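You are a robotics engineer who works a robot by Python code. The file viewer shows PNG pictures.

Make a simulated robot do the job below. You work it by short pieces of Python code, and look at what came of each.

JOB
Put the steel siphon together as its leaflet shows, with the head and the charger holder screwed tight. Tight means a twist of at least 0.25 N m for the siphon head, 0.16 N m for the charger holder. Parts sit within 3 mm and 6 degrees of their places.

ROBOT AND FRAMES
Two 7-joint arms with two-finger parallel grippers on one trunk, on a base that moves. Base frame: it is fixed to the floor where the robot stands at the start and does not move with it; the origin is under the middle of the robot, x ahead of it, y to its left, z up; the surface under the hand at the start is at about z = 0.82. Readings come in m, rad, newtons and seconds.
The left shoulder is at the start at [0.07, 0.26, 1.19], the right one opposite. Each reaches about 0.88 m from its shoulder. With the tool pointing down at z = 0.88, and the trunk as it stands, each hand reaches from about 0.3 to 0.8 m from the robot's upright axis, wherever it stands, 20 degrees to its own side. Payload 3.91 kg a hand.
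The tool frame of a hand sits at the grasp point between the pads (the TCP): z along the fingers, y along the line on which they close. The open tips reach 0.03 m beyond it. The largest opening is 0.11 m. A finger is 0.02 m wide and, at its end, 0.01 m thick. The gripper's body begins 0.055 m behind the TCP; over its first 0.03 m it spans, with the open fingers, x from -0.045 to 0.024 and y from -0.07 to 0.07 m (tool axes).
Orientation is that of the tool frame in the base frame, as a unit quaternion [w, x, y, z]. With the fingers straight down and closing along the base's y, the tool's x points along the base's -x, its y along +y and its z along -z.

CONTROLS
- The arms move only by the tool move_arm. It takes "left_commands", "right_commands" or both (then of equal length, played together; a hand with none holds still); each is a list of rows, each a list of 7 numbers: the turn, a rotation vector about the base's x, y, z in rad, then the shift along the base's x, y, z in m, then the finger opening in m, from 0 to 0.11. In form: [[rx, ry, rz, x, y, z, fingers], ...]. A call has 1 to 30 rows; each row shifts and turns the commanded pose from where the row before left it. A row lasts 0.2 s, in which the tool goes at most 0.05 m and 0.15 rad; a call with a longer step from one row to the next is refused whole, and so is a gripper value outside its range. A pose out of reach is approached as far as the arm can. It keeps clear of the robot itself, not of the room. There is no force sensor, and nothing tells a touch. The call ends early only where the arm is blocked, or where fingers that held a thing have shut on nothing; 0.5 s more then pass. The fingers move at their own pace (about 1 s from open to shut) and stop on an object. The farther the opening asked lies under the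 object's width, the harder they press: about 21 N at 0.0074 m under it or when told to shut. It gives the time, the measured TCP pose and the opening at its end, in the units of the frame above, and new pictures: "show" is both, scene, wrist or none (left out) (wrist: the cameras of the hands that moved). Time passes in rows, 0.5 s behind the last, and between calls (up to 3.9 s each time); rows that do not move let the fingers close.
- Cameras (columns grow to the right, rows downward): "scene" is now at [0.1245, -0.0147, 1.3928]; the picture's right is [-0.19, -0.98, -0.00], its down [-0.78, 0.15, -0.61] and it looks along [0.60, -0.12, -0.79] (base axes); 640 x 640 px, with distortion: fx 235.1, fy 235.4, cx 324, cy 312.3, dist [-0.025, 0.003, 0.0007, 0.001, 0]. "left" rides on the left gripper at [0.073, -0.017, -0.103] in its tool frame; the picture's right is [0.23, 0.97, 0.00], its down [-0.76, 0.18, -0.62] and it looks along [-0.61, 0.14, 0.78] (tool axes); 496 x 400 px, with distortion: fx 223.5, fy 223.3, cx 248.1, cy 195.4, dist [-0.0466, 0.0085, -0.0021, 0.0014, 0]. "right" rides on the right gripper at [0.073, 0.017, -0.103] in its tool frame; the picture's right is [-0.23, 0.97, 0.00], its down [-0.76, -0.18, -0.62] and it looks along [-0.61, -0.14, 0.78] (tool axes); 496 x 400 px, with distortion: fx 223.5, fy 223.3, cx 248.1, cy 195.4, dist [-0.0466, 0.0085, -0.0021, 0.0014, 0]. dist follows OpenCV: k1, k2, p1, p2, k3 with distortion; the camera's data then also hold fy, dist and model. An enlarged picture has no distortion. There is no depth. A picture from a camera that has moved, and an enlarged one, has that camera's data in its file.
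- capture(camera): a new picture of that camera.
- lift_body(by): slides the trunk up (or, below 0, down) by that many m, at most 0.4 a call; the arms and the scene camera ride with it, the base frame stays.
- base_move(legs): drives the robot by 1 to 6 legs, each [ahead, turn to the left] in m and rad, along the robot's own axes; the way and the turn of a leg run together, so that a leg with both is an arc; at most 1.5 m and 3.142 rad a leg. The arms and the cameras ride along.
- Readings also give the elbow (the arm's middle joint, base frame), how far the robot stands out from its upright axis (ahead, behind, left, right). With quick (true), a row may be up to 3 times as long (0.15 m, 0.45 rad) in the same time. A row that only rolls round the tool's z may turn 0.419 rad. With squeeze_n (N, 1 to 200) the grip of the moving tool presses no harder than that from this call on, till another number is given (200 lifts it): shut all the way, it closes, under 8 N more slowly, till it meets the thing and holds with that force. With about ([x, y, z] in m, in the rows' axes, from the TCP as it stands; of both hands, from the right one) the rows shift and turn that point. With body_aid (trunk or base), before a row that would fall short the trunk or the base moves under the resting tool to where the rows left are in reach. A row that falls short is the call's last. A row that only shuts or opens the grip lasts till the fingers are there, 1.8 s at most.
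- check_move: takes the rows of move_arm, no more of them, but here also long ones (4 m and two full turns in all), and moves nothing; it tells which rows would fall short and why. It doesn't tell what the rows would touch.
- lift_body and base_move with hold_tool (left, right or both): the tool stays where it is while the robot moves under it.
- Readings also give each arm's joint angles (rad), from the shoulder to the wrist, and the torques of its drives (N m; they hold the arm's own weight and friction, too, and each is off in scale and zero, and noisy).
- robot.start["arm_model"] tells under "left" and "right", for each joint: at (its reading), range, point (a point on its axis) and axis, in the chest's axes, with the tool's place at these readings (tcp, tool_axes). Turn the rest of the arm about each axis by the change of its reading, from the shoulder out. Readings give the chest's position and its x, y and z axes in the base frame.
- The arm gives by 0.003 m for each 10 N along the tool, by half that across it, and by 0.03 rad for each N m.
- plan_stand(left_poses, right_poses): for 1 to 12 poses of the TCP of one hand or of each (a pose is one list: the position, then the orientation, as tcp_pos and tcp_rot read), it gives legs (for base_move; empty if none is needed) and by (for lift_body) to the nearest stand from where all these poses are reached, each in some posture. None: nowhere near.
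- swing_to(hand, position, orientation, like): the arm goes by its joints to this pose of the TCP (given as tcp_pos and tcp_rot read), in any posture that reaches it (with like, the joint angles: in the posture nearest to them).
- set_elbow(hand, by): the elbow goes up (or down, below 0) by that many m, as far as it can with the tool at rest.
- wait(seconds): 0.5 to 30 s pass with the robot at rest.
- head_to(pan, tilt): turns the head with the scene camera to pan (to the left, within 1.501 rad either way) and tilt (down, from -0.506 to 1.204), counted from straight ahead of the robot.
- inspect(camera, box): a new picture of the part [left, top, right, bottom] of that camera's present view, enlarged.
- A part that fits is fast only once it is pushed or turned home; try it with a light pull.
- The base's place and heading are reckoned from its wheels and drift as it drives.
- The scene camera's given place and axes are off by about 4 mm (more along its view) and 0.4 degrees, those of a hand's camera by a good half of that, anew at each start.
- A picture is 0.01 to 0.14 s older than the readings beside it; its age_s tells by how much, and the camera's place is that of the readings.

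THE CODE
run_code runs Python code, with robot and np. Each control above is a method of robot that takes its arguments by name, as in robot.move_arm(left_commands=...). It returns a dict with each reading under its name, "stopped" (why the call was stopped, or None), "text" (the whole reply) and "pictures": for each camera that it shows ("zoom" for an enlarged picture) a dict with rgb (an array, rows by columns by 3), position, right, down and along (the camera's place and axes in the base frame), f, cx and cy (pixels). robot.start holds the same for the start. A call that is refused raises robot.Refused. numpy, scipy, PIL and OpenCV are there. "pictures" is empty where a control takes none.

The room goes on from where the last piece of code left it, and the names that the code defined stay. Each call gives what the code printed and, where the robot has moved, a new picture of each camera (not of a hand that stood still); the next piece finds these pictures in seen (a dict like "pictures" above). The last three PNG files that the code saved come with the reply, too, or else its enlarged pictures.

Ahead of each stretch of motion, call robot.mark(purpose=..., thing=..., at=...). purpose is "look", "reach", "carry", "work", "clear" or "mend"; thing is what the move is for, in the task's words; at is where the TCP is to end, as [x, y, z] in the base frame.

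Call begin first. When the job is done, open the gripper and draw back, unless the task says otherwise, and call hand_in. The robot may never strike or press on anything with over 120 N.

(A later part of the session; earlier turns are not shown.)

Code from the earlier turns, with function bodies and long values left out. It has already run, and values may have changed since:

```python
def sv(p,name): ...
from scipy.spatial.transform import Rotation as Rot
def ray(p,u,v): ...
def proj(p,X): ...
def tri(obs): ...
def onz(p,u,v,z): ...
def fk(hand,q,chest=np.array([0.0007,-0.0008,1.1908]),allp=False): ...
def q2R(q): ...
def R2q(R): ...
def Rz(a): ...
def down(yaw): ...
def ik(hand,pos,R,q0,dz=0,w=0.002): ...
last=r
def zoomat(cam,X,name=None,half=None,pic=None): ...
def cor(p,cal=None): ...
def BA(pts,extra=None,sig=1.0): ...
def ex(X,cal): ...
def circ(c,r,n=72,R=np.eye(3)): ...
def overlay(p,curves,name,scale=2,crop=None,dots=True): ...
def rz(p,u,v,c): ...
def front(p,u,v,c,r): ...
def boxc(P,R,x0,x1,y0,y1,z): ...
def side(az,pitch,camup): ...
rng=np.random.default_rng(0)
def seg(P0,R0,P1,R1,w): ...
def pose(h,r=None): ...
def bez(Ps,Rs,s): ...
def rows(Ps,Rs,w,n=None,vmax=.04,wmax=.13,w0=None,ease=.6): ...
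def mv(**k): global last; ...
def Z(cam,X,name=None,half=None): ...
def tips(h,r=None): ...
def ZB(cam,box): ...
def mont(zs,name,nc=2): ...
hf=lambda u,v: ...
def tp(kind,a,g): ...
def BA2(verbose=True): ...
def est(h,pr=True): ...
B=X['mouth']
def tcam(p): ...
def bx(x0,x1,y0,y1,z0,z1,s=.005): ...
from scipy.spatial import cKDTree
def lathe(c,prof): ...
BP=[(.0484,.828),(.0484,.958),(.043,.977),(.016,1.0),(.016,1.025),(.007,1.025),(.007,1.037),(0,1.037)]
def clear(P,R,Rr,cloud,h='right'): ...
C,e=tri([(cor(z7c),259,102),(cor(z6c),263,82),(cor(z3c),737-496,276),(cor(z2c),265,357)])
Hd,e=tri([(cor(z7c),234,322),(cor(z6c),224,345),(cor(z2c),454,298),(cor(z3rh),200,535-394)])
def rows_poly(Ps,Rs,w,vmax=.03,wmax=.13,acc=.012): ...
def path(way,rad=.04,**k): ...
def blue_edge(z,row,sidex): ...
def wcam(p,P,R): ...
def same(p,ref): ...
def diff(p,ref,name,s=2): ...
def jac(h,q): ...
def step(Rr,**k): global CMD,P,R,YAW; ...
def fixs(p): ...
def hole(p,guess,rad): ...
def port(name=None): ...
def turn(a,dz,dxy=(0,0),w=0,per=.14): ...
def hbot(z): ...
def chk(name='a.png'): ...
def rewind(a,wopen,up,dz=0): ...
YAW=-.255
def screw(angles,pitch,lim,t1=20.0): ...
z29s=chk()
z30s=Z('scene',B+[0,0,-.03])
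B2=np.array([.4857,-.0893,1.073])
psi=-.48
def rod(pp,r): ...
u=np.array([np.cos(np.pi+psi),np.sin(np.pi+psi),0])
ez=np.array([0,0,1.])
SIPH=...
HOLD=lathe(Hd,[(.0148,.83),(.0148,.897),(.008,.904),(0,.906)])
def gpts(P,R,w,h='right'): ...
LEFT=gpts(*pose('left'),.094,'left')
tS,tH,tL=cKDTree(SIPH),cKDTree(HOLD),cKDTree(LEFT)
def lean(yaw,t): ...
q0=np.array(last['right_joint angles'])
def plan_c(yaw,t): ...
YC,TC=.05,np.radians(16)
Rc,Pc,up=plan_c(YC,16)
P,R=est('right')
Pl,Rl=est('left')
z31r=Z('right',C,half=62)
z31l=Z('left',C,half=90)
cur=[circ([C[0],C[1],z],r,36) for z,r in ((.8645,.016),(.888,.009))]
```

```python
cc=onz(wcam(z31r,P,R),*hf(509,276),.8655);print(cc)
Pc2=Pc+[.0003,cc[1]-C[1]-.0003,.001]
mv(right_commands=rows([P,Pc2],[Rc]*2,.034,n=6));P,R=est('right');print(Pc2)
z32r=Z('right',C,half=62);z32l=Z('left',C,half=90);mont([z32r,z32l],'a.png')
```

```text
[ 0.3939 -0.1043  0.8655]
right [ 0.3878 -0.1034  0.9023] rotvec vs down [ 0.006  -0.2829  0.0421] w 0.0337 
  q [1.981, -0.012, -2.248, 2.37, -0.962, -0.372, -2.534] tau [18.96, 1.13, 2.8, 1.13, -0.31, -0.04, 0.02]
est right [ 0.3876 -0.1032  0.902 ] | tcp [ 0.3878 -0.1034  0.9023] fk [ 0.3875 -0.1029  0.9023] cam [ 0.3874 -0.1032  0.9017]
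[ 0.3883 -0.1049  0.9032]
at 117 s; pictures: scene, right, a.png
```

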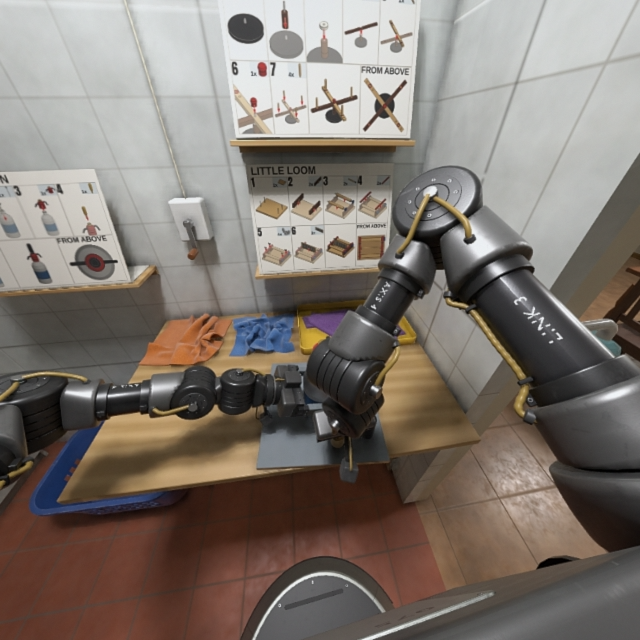

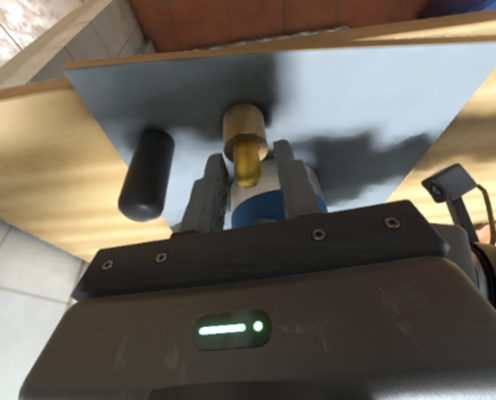

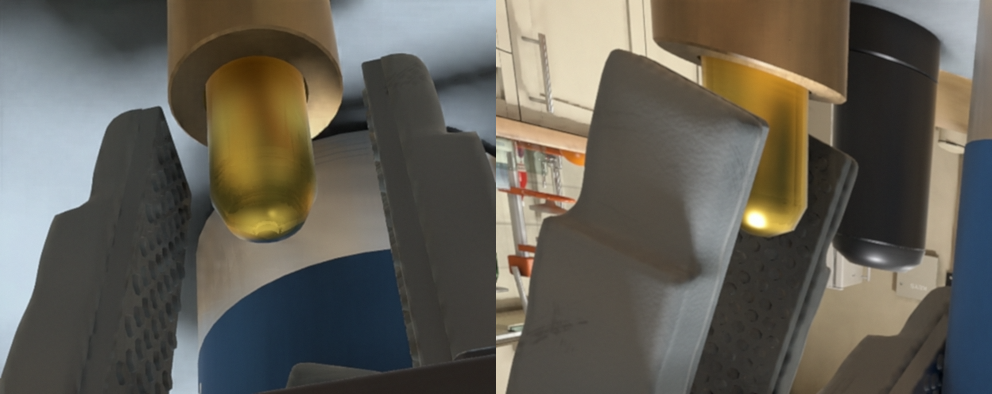

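```python
t=tcam(z32r);cy=onz(t,263,186,.0145);print(cy)
d=R@np.array([0,cy[1],0])
mv(right_commands=[[0,0,0,d[0]+.0004,d[1],0,.026],[0,0,0,0,0,0,0]],squeeze_n=18);P,R=est('right');PCgrip=P.copy()
z33r=Z('right',C,half=62);z33l=Z('left',C,half=90);mont([z33r,z33l],'a.png')
if .014<last['right_width']<.02:
    YI=-.75;Ri=lean(YI,TC);Pi=np.array([B2[0],B2[1],1.073+.052+.018])-.02*Ri[:,2]
    Rr=path([(P,Rc,0),(P+[0,0,.06],Rc,0),([P[0],P[1],1.06],Rc,0),([P[0],P[1],Pi[2]+.006],lean(-.3,TC),0,.05),(Pi,Ri,0)],vmax=.035,acc=.008)
    c=robot.check_move(right_commands=np.array(Rr).tolist());c1=clear(P,Rc,[r[:6]+[.018] for r in Rr],SIPH);print(len(Rr),c['text'],c1)
    if 'every row' in c['text'] and c1.min()>15:
        robot.mark(purpose='carry',thing='charger',at=Pi.tolist())
        mv(right_commands=Rr);P,R=est('right');print(Pi)
        z34r=Z('right',B2+[0,0,.025],'b.png',half=62);z34s=Z('scene',B2+[0,0,.0],'c.png')
```

```text
[-0.0017 -0.0016  0.0145]
right [ 0.3889 -0.1059  0.9014] rotvec vs down [ 0.006  -0.2849  0.0421] w 0.0166 
  q [1.981, -0.005, -2.25, 2.37, -0.963, -0.374, -2.538] tau [18.74, 0.7, 3.06, 1.32, -0.28, -0.05, 0.01]
est right [ 0.3888 -0.1058  0.9018] | tcp [ 0.3889 -0.1059  0.9014] fk [ 0.3893 -0.105   0.9026] cam [ 0.3885 -0.1062  0.9018]
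16 every row is in reach [31 30 27 31 33 34 35 45 64 75 74 68 61 59 58 58]
right [ 0.4815 -0.0853  1.1621] rotvec vs down [-0.1048 -0.2733 -0.7501] w 0.0165 
  q [2.506, 0.026, -2.094, 1.836, -1.131, 0.611, -2.295] tau [17.46, 3.75, 2.16, -4.76, -0.4, -0.11, -0.03]
est right [ 0.4814 -0.0854  1.1625] | tcp [ 0.4815 -0.0853  1.1621] fk [ 0.4812 -0.0846  1.1626] cam [ 0.4813 -0.086   1.1628]
[ 0.4817 -0.0855  1.1622]
at 121 s; pictures: scene, right, a.png, b.png, c.png
```

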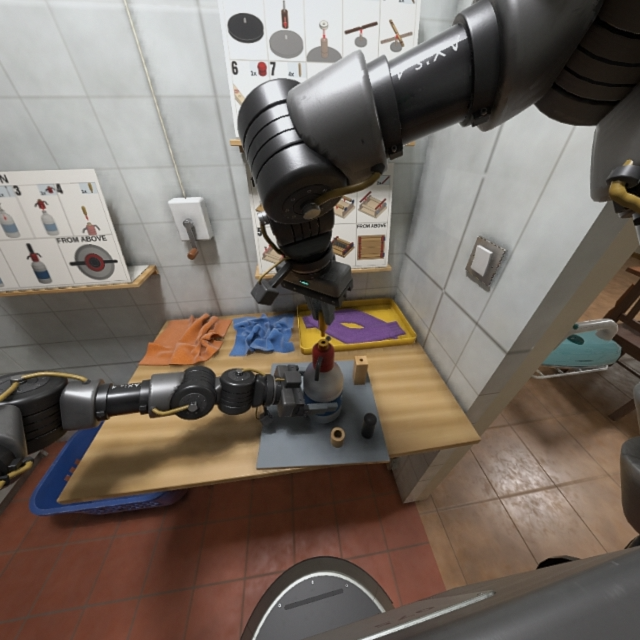

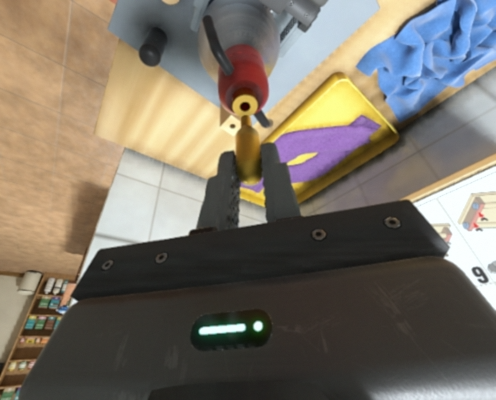

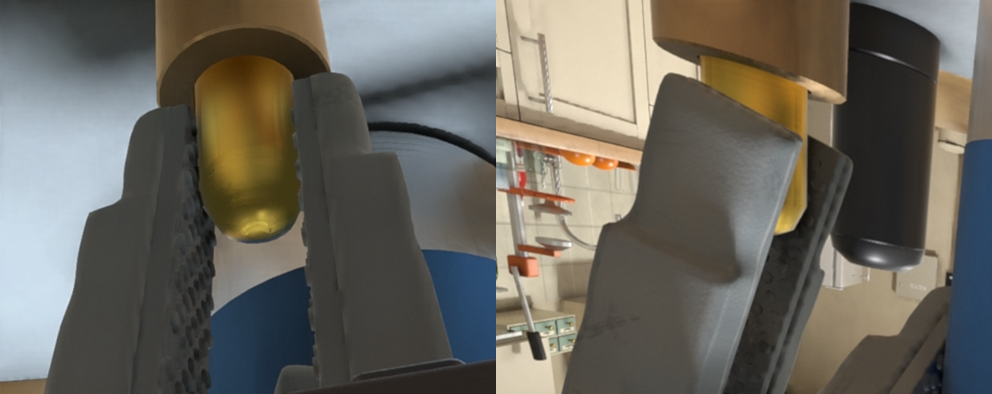

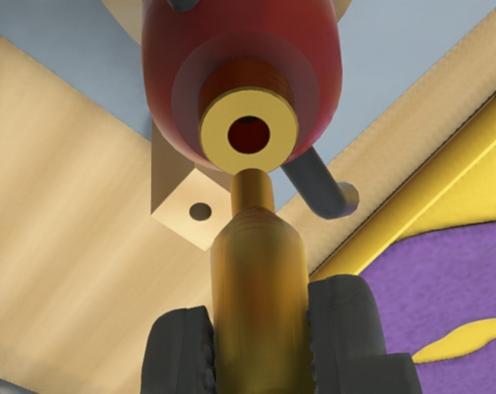

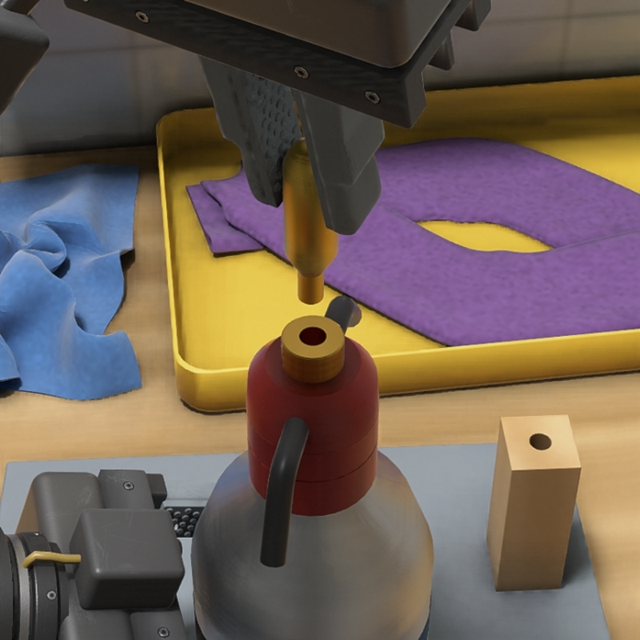

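```python
wc=wcam(z34r,P,R);sc=cor(z34s)
ho,e1=tri([(wc,249,134.5),(sc,313,336)]);ti,e2=tri([(wc,251.5,186),(sc,310.5,296)]);print(ho,e1,ti,e2,ti-ho)
print('neck',rz(wc,231,190,ti),rz(wc,272,190,ti),rz(z34s,298,290,ti),rz(z34s,323,290,ti),'body',rz(wc,211,262,ti),rz(wc,308,258,ti),rz(z34s,283,215,ti),rz(z34s,338,240,ti))
z35r=Z('right',B2+[0,0,.012])
cur=[circ(ho,.0046,24),circ(ho,.0103,36),circ(ti,.004,24),circ(ti+[0,0,.024],.009,24)]
overlay(wcam(z35r,P,R),cur,'a.png');overlay(z34s,cur,'b.png',scale=5,crop=(230,200,400,400))
```

```text
[ 0.4885 -0.0904  1.0701] [0.0005 0.0005] [ 0.4867 -0.0893  1.091 ] [0.0007 0.0007] [-0.0018  0.0011  0.0209]
neck (-0.0044, 1.0929) (0.004, 1.0944) (0.0046, 1.093) (-0.0038, 1.093) body (-0.0093, 1.1149) (0.0091, 1.1168) (0.0093, 1.1258) (-0.0086, 1.1152)
at 121 s; pictures: a.png, b.png
```

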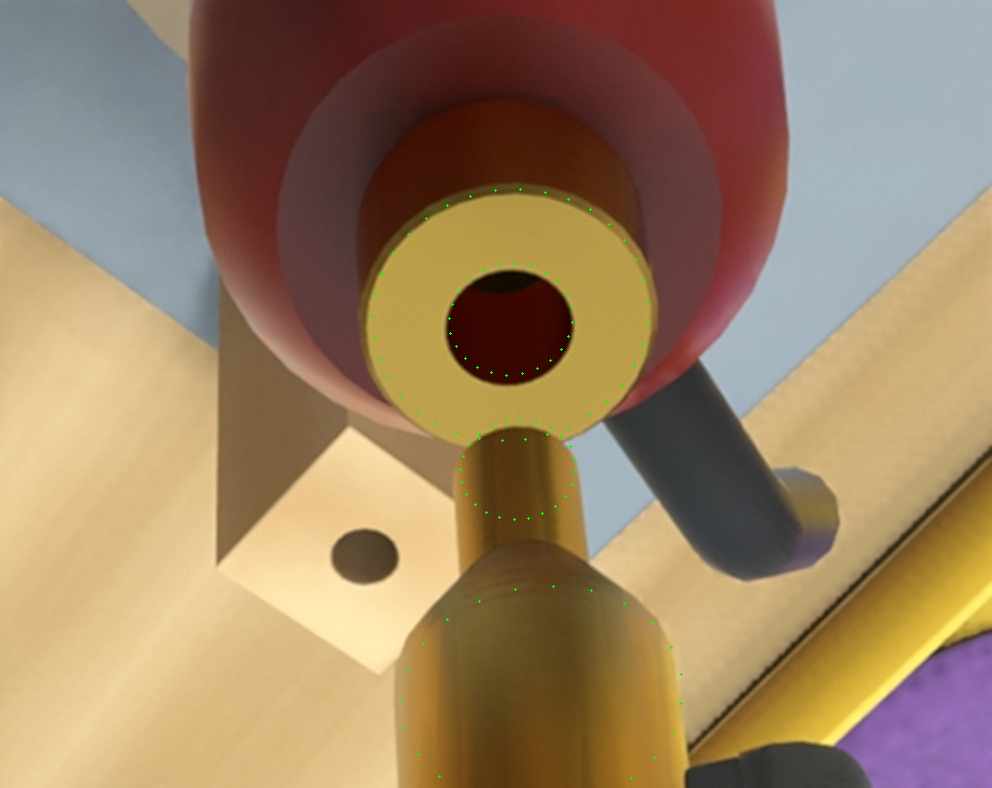

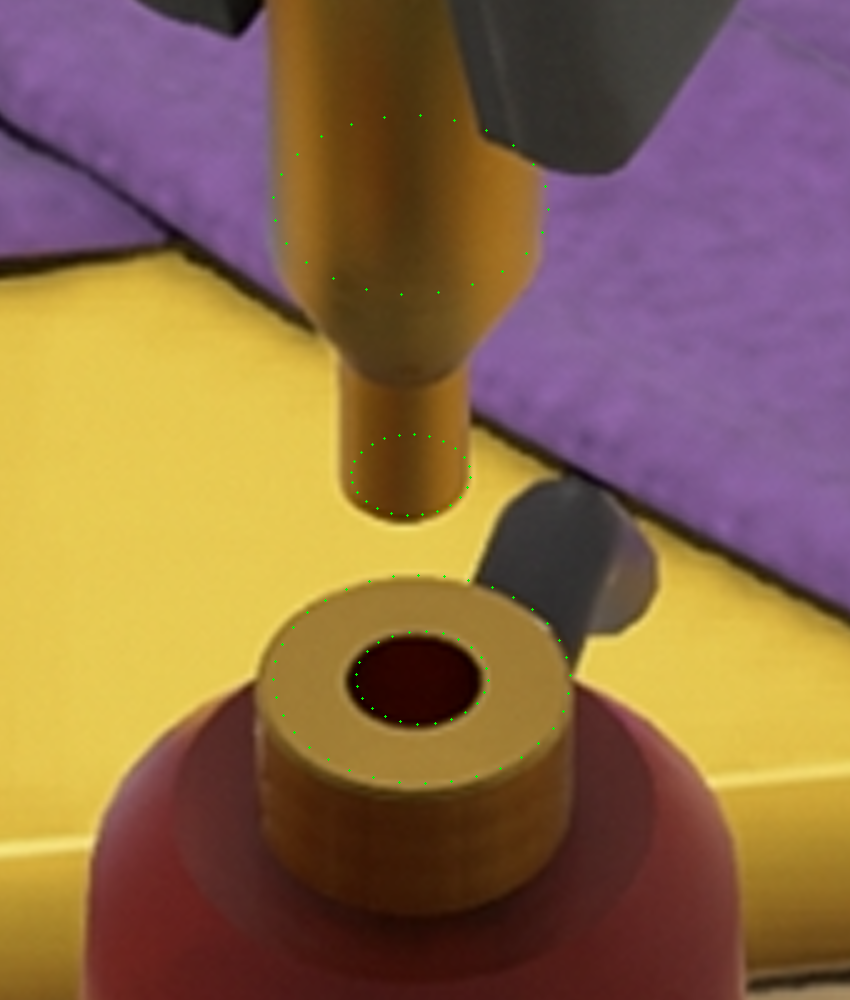

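```python
tipT=R.T@(ti-P);print(tipT)
YI2=-1.4;Ri2=lean(YI2,TC);tt=ti+[.0012,-.0008,-.015]
n=7;s=np.linspace(0,1,n+1);s=.4*s+.6*(3*s**2-2*s**3)
Q=[(ti+(tt-ti)*x-lean(YI+(YI2-YI)*x,TC)@tipT,lean(YI+(YI2-YI)*x,TC)) for x in s]
robot.mark(purpose='carry',thing='charger',at=(Q[-1][0]-[0,0,.015]).tolist())
mv(right_commands=[seg(*Q[i],*Q[i+1],0) for i in range(n)]);P,R=est('right');print(Q[-1][0],Rot.from_matrix(R@Ri2.T).as_rotvec())
def look2():
    zr=Z('right',B2+[0,0,.005]);zs_=Z('scene',B2+[0,0,.0])
    overlay(zr,[],'a.png');u,v=proj(cor(zs_),B2)[0];box=(int(u)-70,int(v)-100,int(u)+70,int(v)+60);overlay(zs_,[],'b.png',scale=6,crop=box)
    return wcam(zr,P,R),zs_,lambda x,y:(box[0]+(x+.5)/6-.5,box[1]+(y+.5)/6-.5)
wc,sc,sx=look2()
```

```text
[0.0139 0.0006 0.0704]
right [ 0.4865 -0.0842  1.1491] rotvec vs down [-0.2006 -0.2376 -1.3932] w 0.0165 
  q [2.423, -0.058, -2.122, 1.663, -1.271, 0.757, -1.82] tau [18.4, 4.26, 2.04, -4.78, -0.56, 0.16, 0.01]
est right [ 0.4862 -0.0843  1.1491] | tcp [ 0.4865 -0.0842  1.1491] fk [ 0.4866 -0.0836  1.1495] cam [ 0.4857 -0.0847  1.149 ]
[ 0.4863 -0.0842  1.1475] [-0.0068 -0.0014 -0.0034]
at 123 s; pictures: scene, right, a.png, b.png
```

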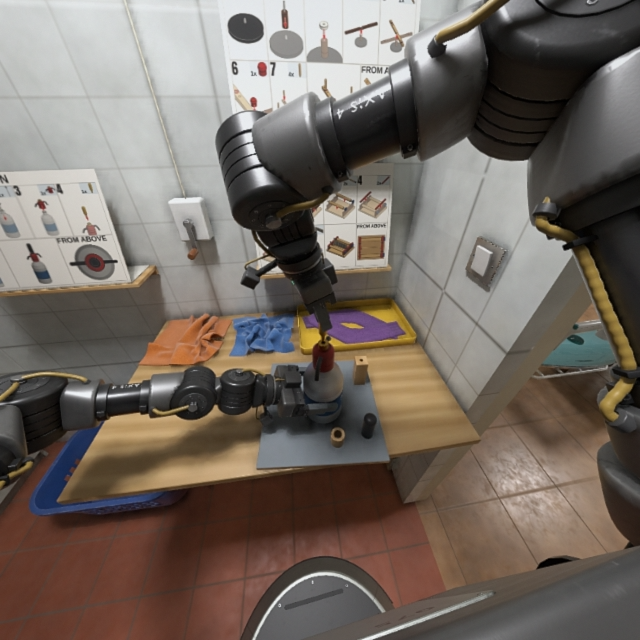

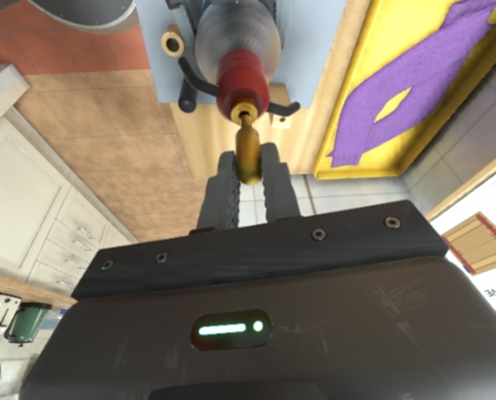

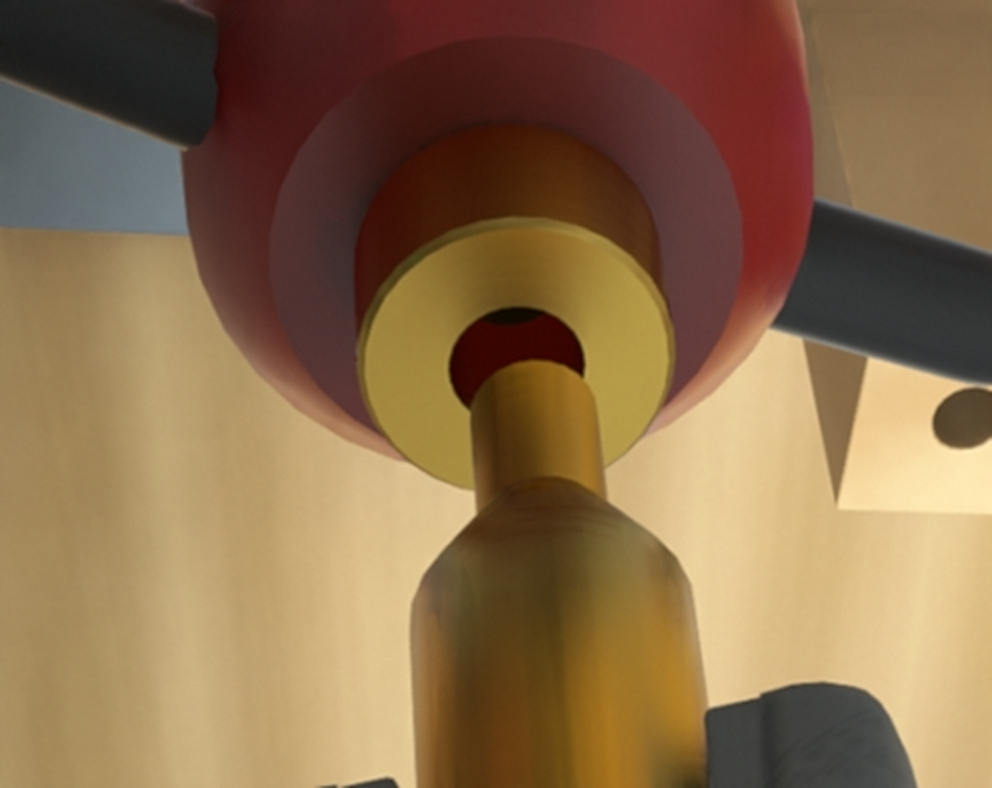

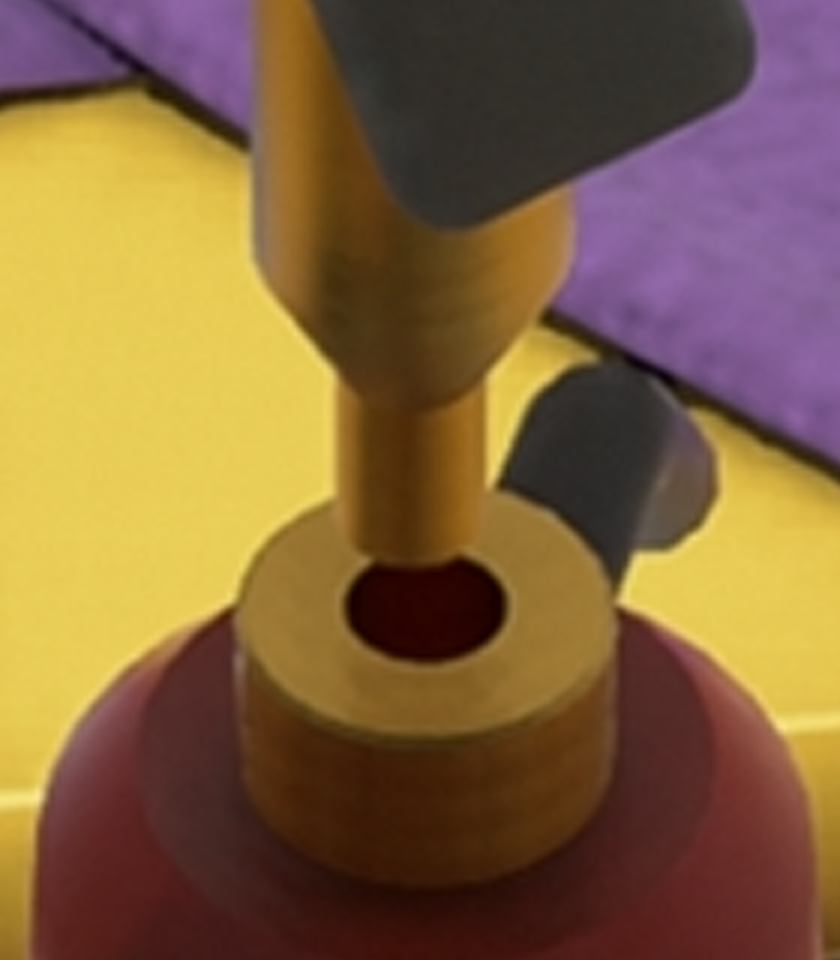

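```python
def off2(wh,wt,sh,st):
    ho,e1=tri([(wc,*hf(*wh)),(cor(sc),*sx(*sh))]);ti,e2=tri([(wc,*hf(*wt)),(cor(sc),*sx(*st))])
    A=[];b=[]
    for p,h_,t_ in ((wc,hf(*wh),hf(*wt)),(sc,sx(*sh),sx(*st))):
        def lat(uv):
            o,d=ray(cor(p),*uv);d2=d[:2]/np.linalg.norm(d[:2]);nn=np.array([-d2[1],d2[0]]);return nn,nn@(o[:2]-ho[:2])
        nn,l0=lat(h_);A.append(nn);b.append(lat(t_)[1]-l0)
    d=np.linalg.solve(A,b);print('hole',ho,e1,'tip-hole',(ti-ho)*1000,'lateral only',d*1000);return d,ti[2]-ho[2],ho
d,gap,ho=off2((517,367),(534,414),(426.5,605),(410,516))
mv(right_commands=[[0,0,0,-d[0]*.6,-d[1]*.6,-(gap-.002)*.4,0],[0,0,0,-d[0]*.4,-d[1]*.4,-(gap-.002)*.4,0],[0,0,0,0,0,-(gap-.002)*.2,0]]);P,R=est('right')
wc,sc,sx=look2()
```

```text
hole [ 0.4866 -0.0901  1.0726] [0.0008 0.0008] tip-hole [0.81   0.8053 6.4546] lateral only [0.8212 0.8017]
right [ 0.4852 -0.0847  1.1428] rotvec vs down [-0.1962 -0.2376 -1.3905] w 0.0165 
  q [2.412, -0.052, -2.119, 1.677, -1.265, 0.744, -1.808] tau [18.5, 4.64, 2.47, -4.33, -0.43, 0.03, 0.04]
est right [ 0.4856 -0.0852  1.1428] | tcp [ 0.4852 -0.0847  1.1428] fk [ 0.4857 -0.0848  1.1435] cam [ 0.4858 -0.086   1.1425]
at 124 s; pictures: scene, right, a.png, b.png
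```

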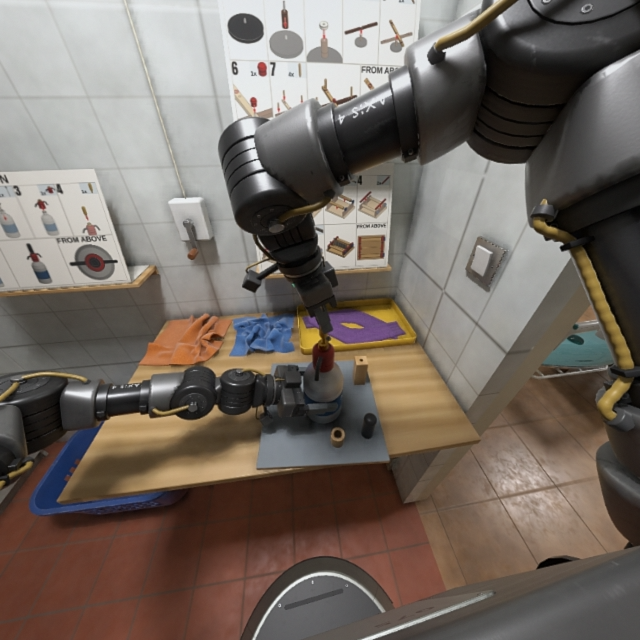

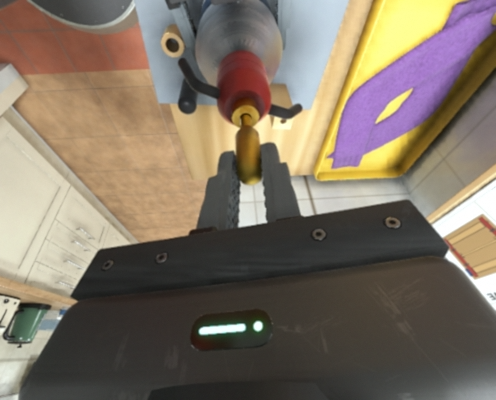

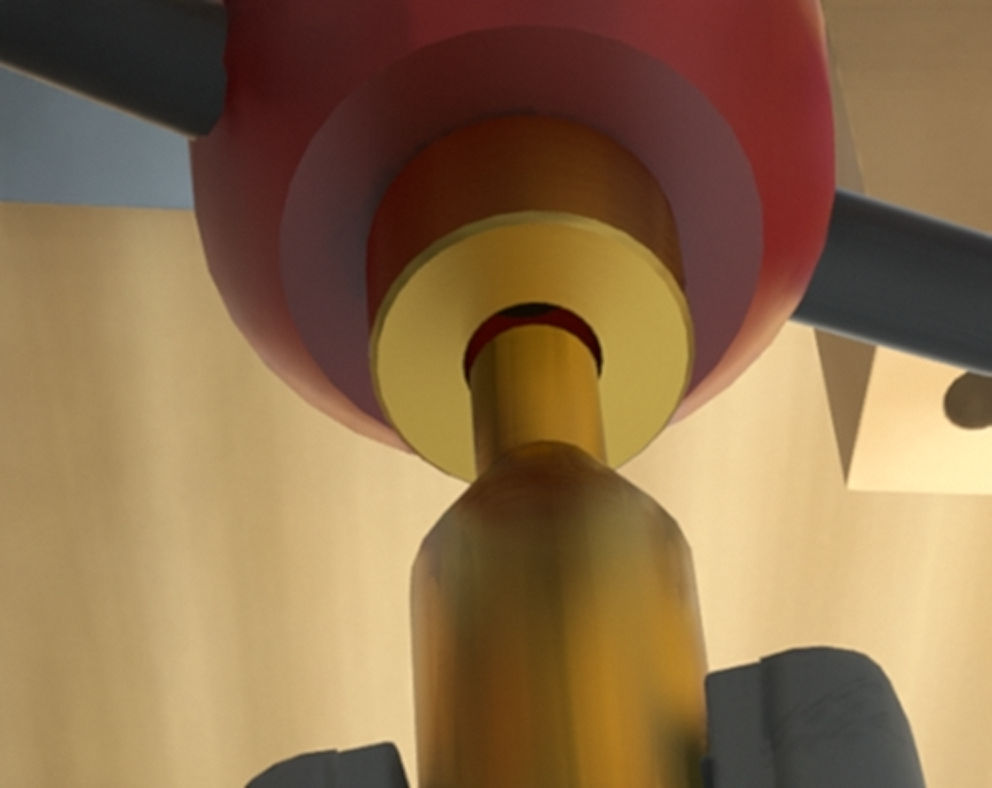

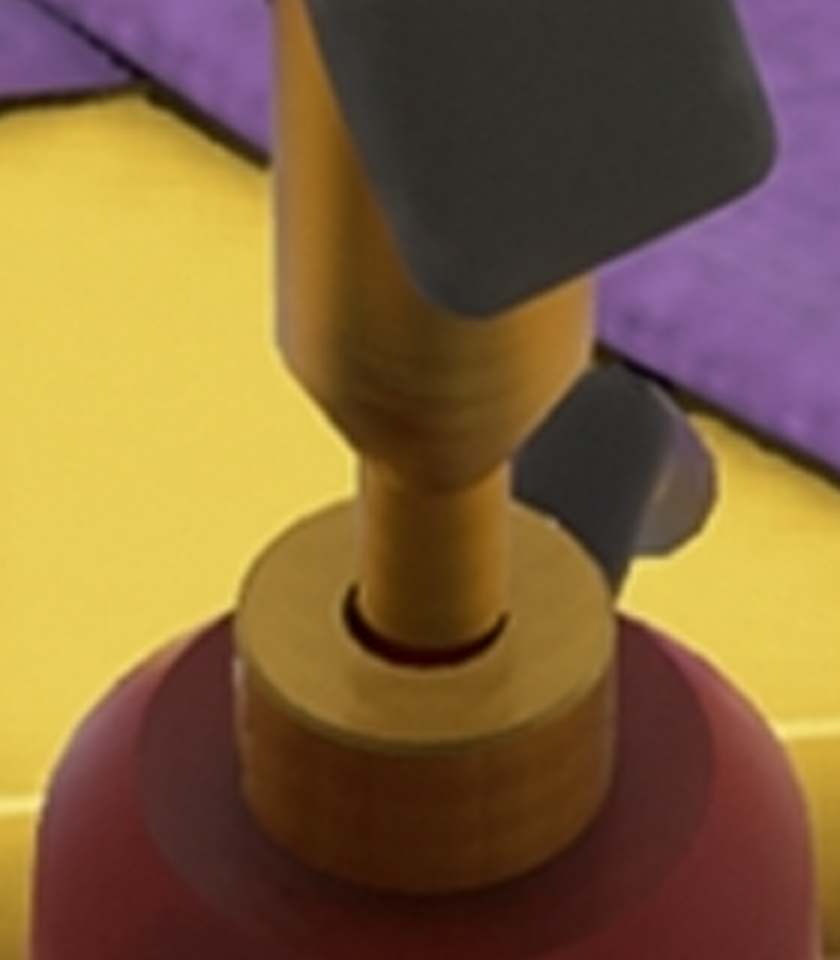

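```python
z36r=Z('right',B2+[0,0,.03],half=62)
mv(right_commands=[[0,0,0,0,.0004,0,0],[0,0,0,0,.0001,-.001,0],[0,0,0,0,0,-.0015,0],[0,0,0,0,0,-.0015,0]]);P,R=est('right')
wc,sc,sx=look2()
```

```text
right [ 0.4844 -0.0863  1.1382] rotvec vs down [-0.1962 -0.2376 -1.3905] w 0.0165 
  q [2.403, -0.054, -2.117, 1.682, -1.262, 0.733, -1.799] tau [18.62, 5.05, 2.66, -4.19, -0.41, 0.03, 0.02]
est right [ 0.485  -0.0849  1.1384] | tcp [ 0.4844 -0.0863  1.1382] fk [ 0.4857 -0.0837  1.1389] cam [ 0.4853 -0.0841  1.1383]
at 125 s; pictures: scene, right, a.png, b.png
```

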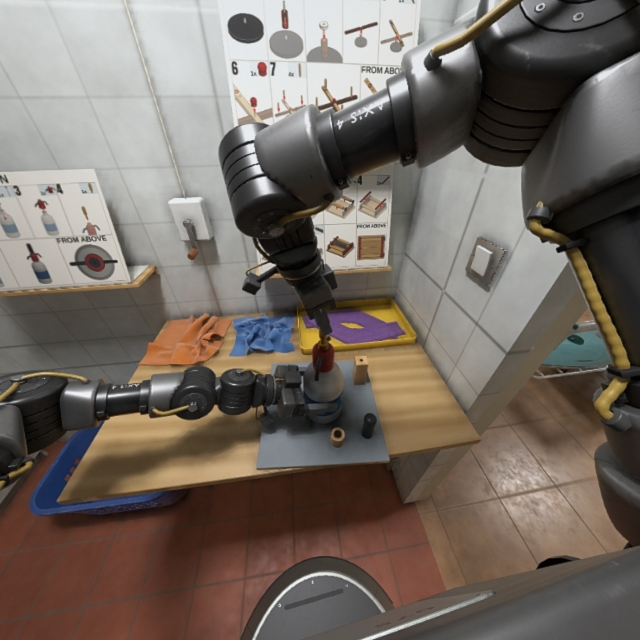

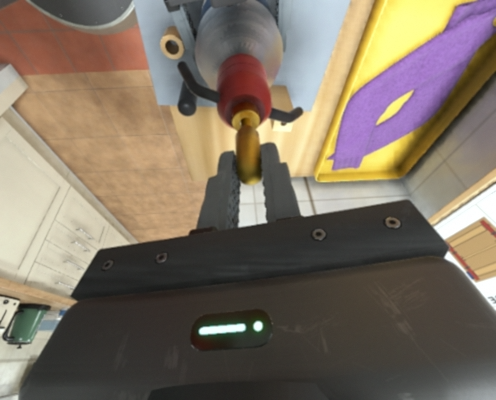

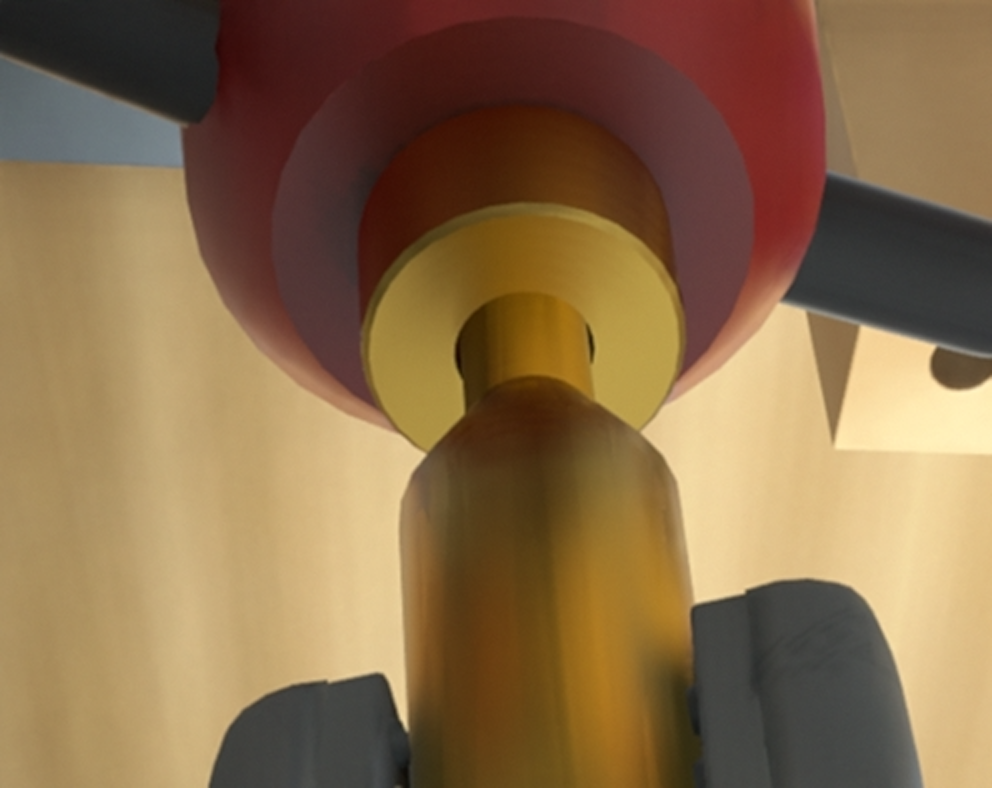

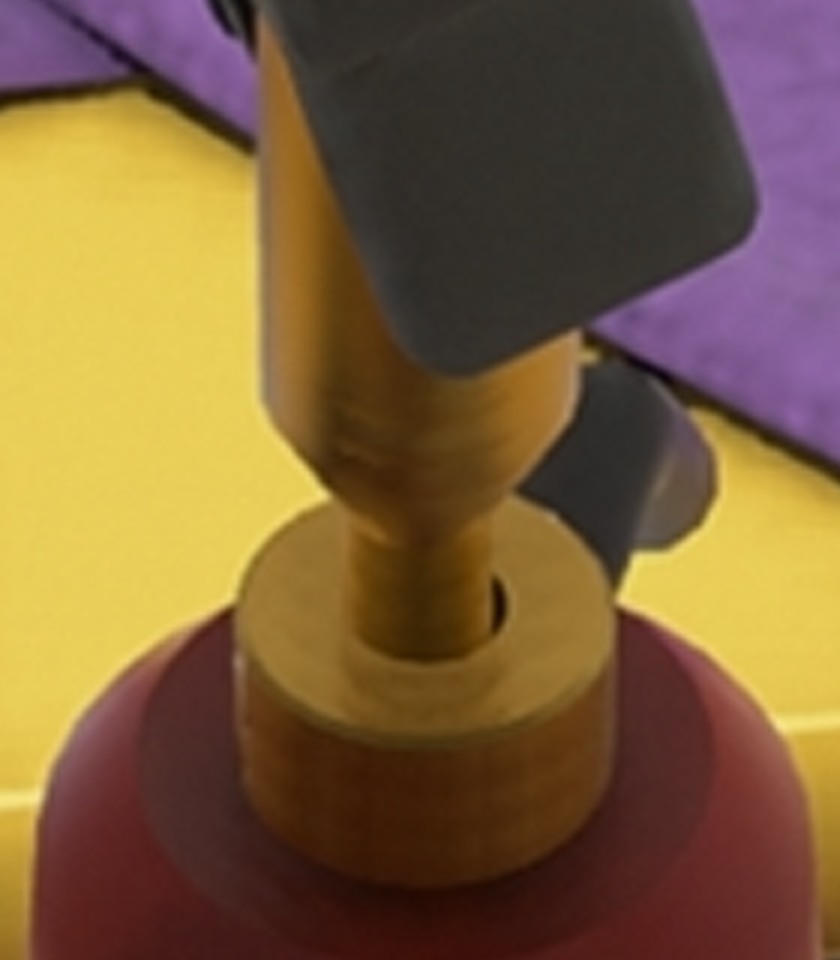

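```python
mv(right_commands=[[0,0,0,0,-.0002,-.002,0],[0,0,0,0,-.0001,-.003,0],[0,0,0,0,0,-.002,0],[0,0,0,0,0,-.001,0]]);P,R=est('right')
wc,sc,sx=look2();z37r=Z('right',B2+[0,0,.02],half=62);diff(z37r,z36r,'c.png')
```

```text
right [ 0.4855 -0.0844  1.131 ] rotvec vs down [-0.1962 -0.2376 -1.3905] w 0.0165 
  q [2.389, -0.052, -2.115, 1.693, -1.255, 0.716, -1.784] tau [18.54, 5.04, 2.73, -4.05, -0.42, 0.03, 0.02]
est right [ 0.4852 -0.0848  1.1309] | tcp [ 0.4855 -0.0844  1.131 ] fk [ 0.4855 -0.0835  1.1315] cam [ 0.4848 -0.0858  1.1306]
at 126 s; pictures: scene, right, a.png, b.png, c.png
```

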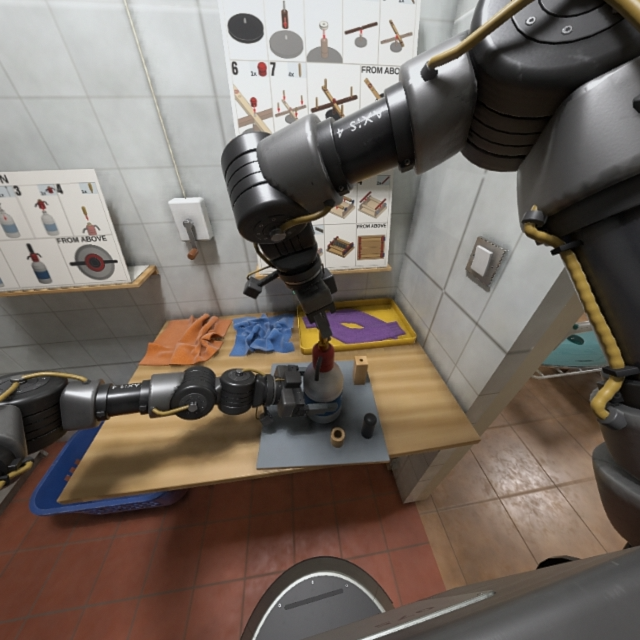

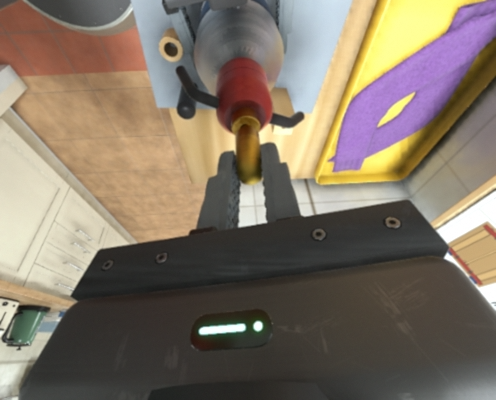

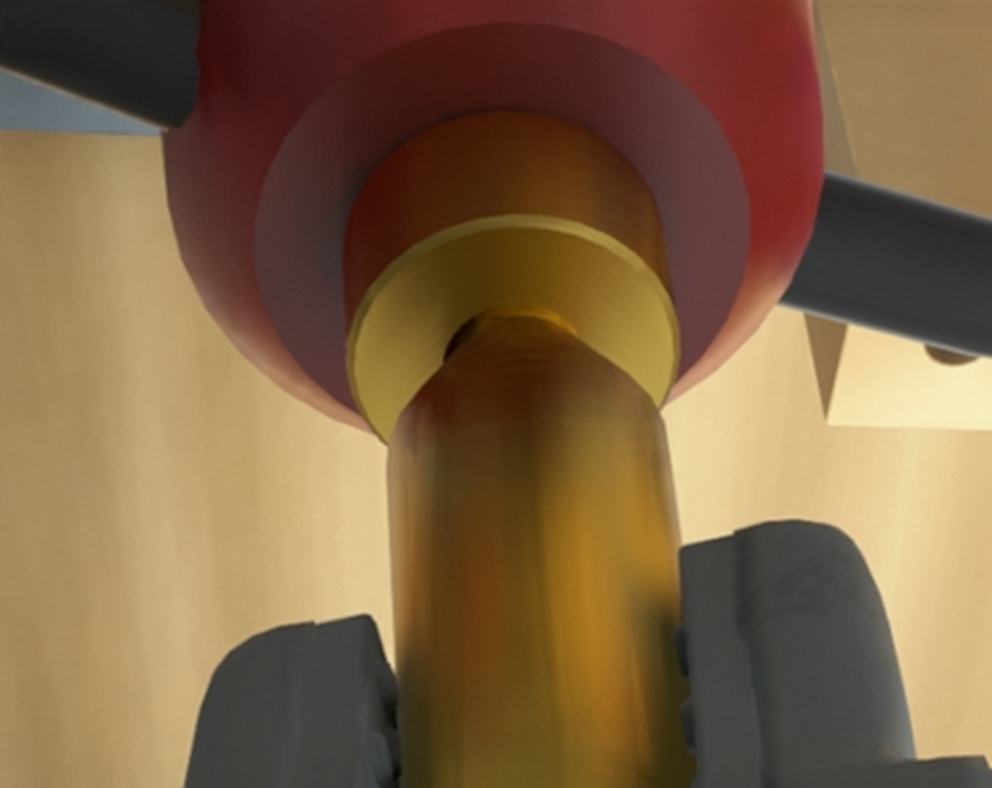

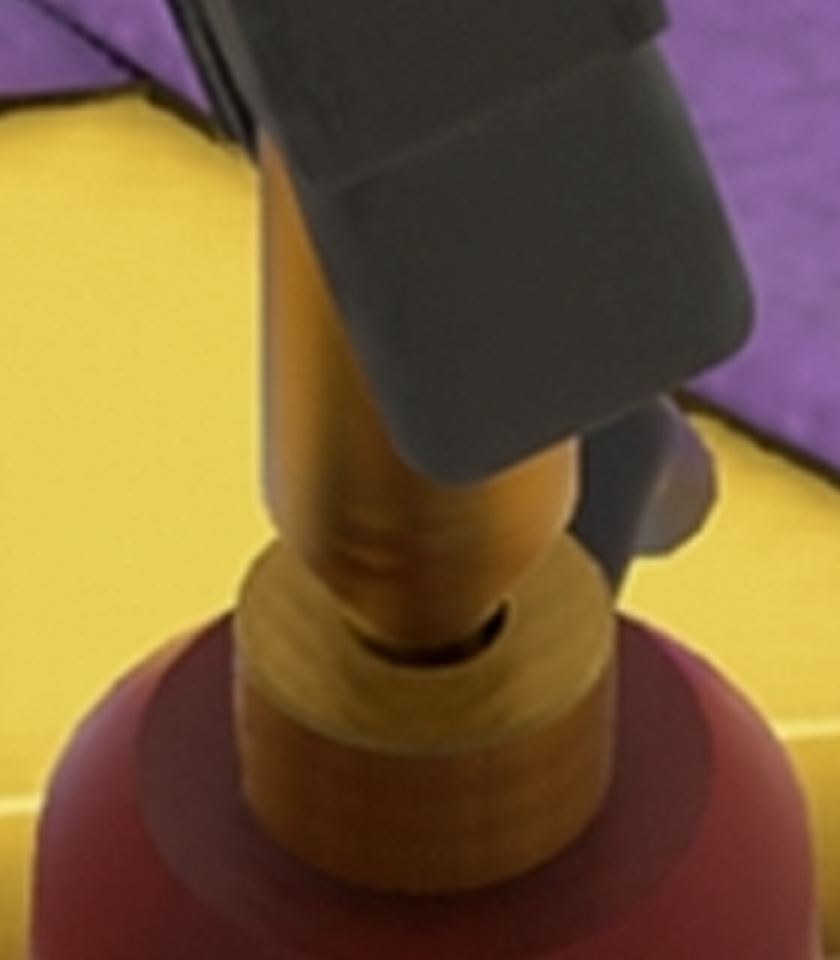

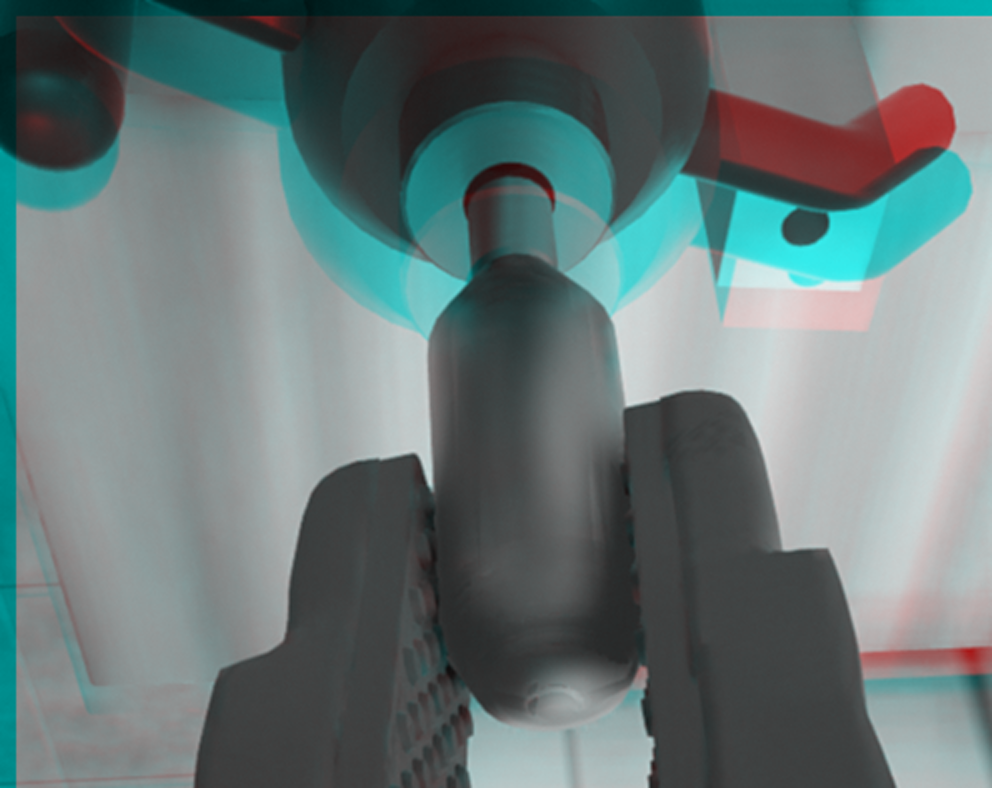

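```python
robot.mark(purpose='work',thing='charger',at=(P-[0,0,.002]).tolist())
mv(right_commands=[[0,0,0,-.0002,-.0001,-.001,0],[0,0,0,-.0001,0,-.001,0]]);P,R=est('right')
wc,sc,sx=look2()
YO=-.3;Ph=np.array([Hd[0],Hd[1]+.0008,.893])
CHG=lathe([.4865,-.09],[(.0045,1.073),(.009,1.082),(.009,1.118),(0,1.127)]);SIPH2=np.concatenate([SIPH,CHG])
Rr=path([(P,Ri2,.04),(P+[0,0,.045],Ri2,.04,.015),([Ph[0]-.01,Ph[1]-.01,1.16],lean(-.5,.08),.05,.06),(Ph+[-.003,-.003,.15],down(YO),.052,.02),(Ph+[0,0,.06],down(YO),.052)],vmax=.035,acc=.01)
rest=[[0,0,0,0,0,-.06,.05],[0,0,0,0,0,.32,.03],[0,0,-.5,B2[0]-Ph[0],B2[1]-Ph[1],0,.03],[0,0,.5,0,0,-.08,.03]]
print(len(Rr),robot.check_move(right_commands=np.array(Rr+rest).tolist())['text'],clear(P,Ri2,Rr+rest[:1],SIPH2),clear(P,Ri2,Rr+rest[:1],LEFT))
```

```text
right [ 0.4852 -0.0845  1.1309] rotvec vs down [-0.1918 -0.2419 -1.3905] w 0.0165 
  q [2.388, -0.049, -2.114, 1.696, -1.255, 0.71, -1.778] tau [16.28, 4.0, 1.96, -2.91, -0.39, 0.34, -0.01]
est right [ 0.4851 -0.0848  1.131 ] | tcp [ 0.4852 -0.0845  1.1309] fk [ 0.4858 -0.0841  1.1313] cam [ 0.4846 -0.0854  1.1309]
17 every row is in reach [10 11 21 15 18 29 45 61 75 83 76 62 56 42 39 38 37 16] [130 145 165 168 170 172 176 181 183 179 157 126  95  65  48  41  40  34]
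at 127 s; pictures: scene, a.png, b.png
```

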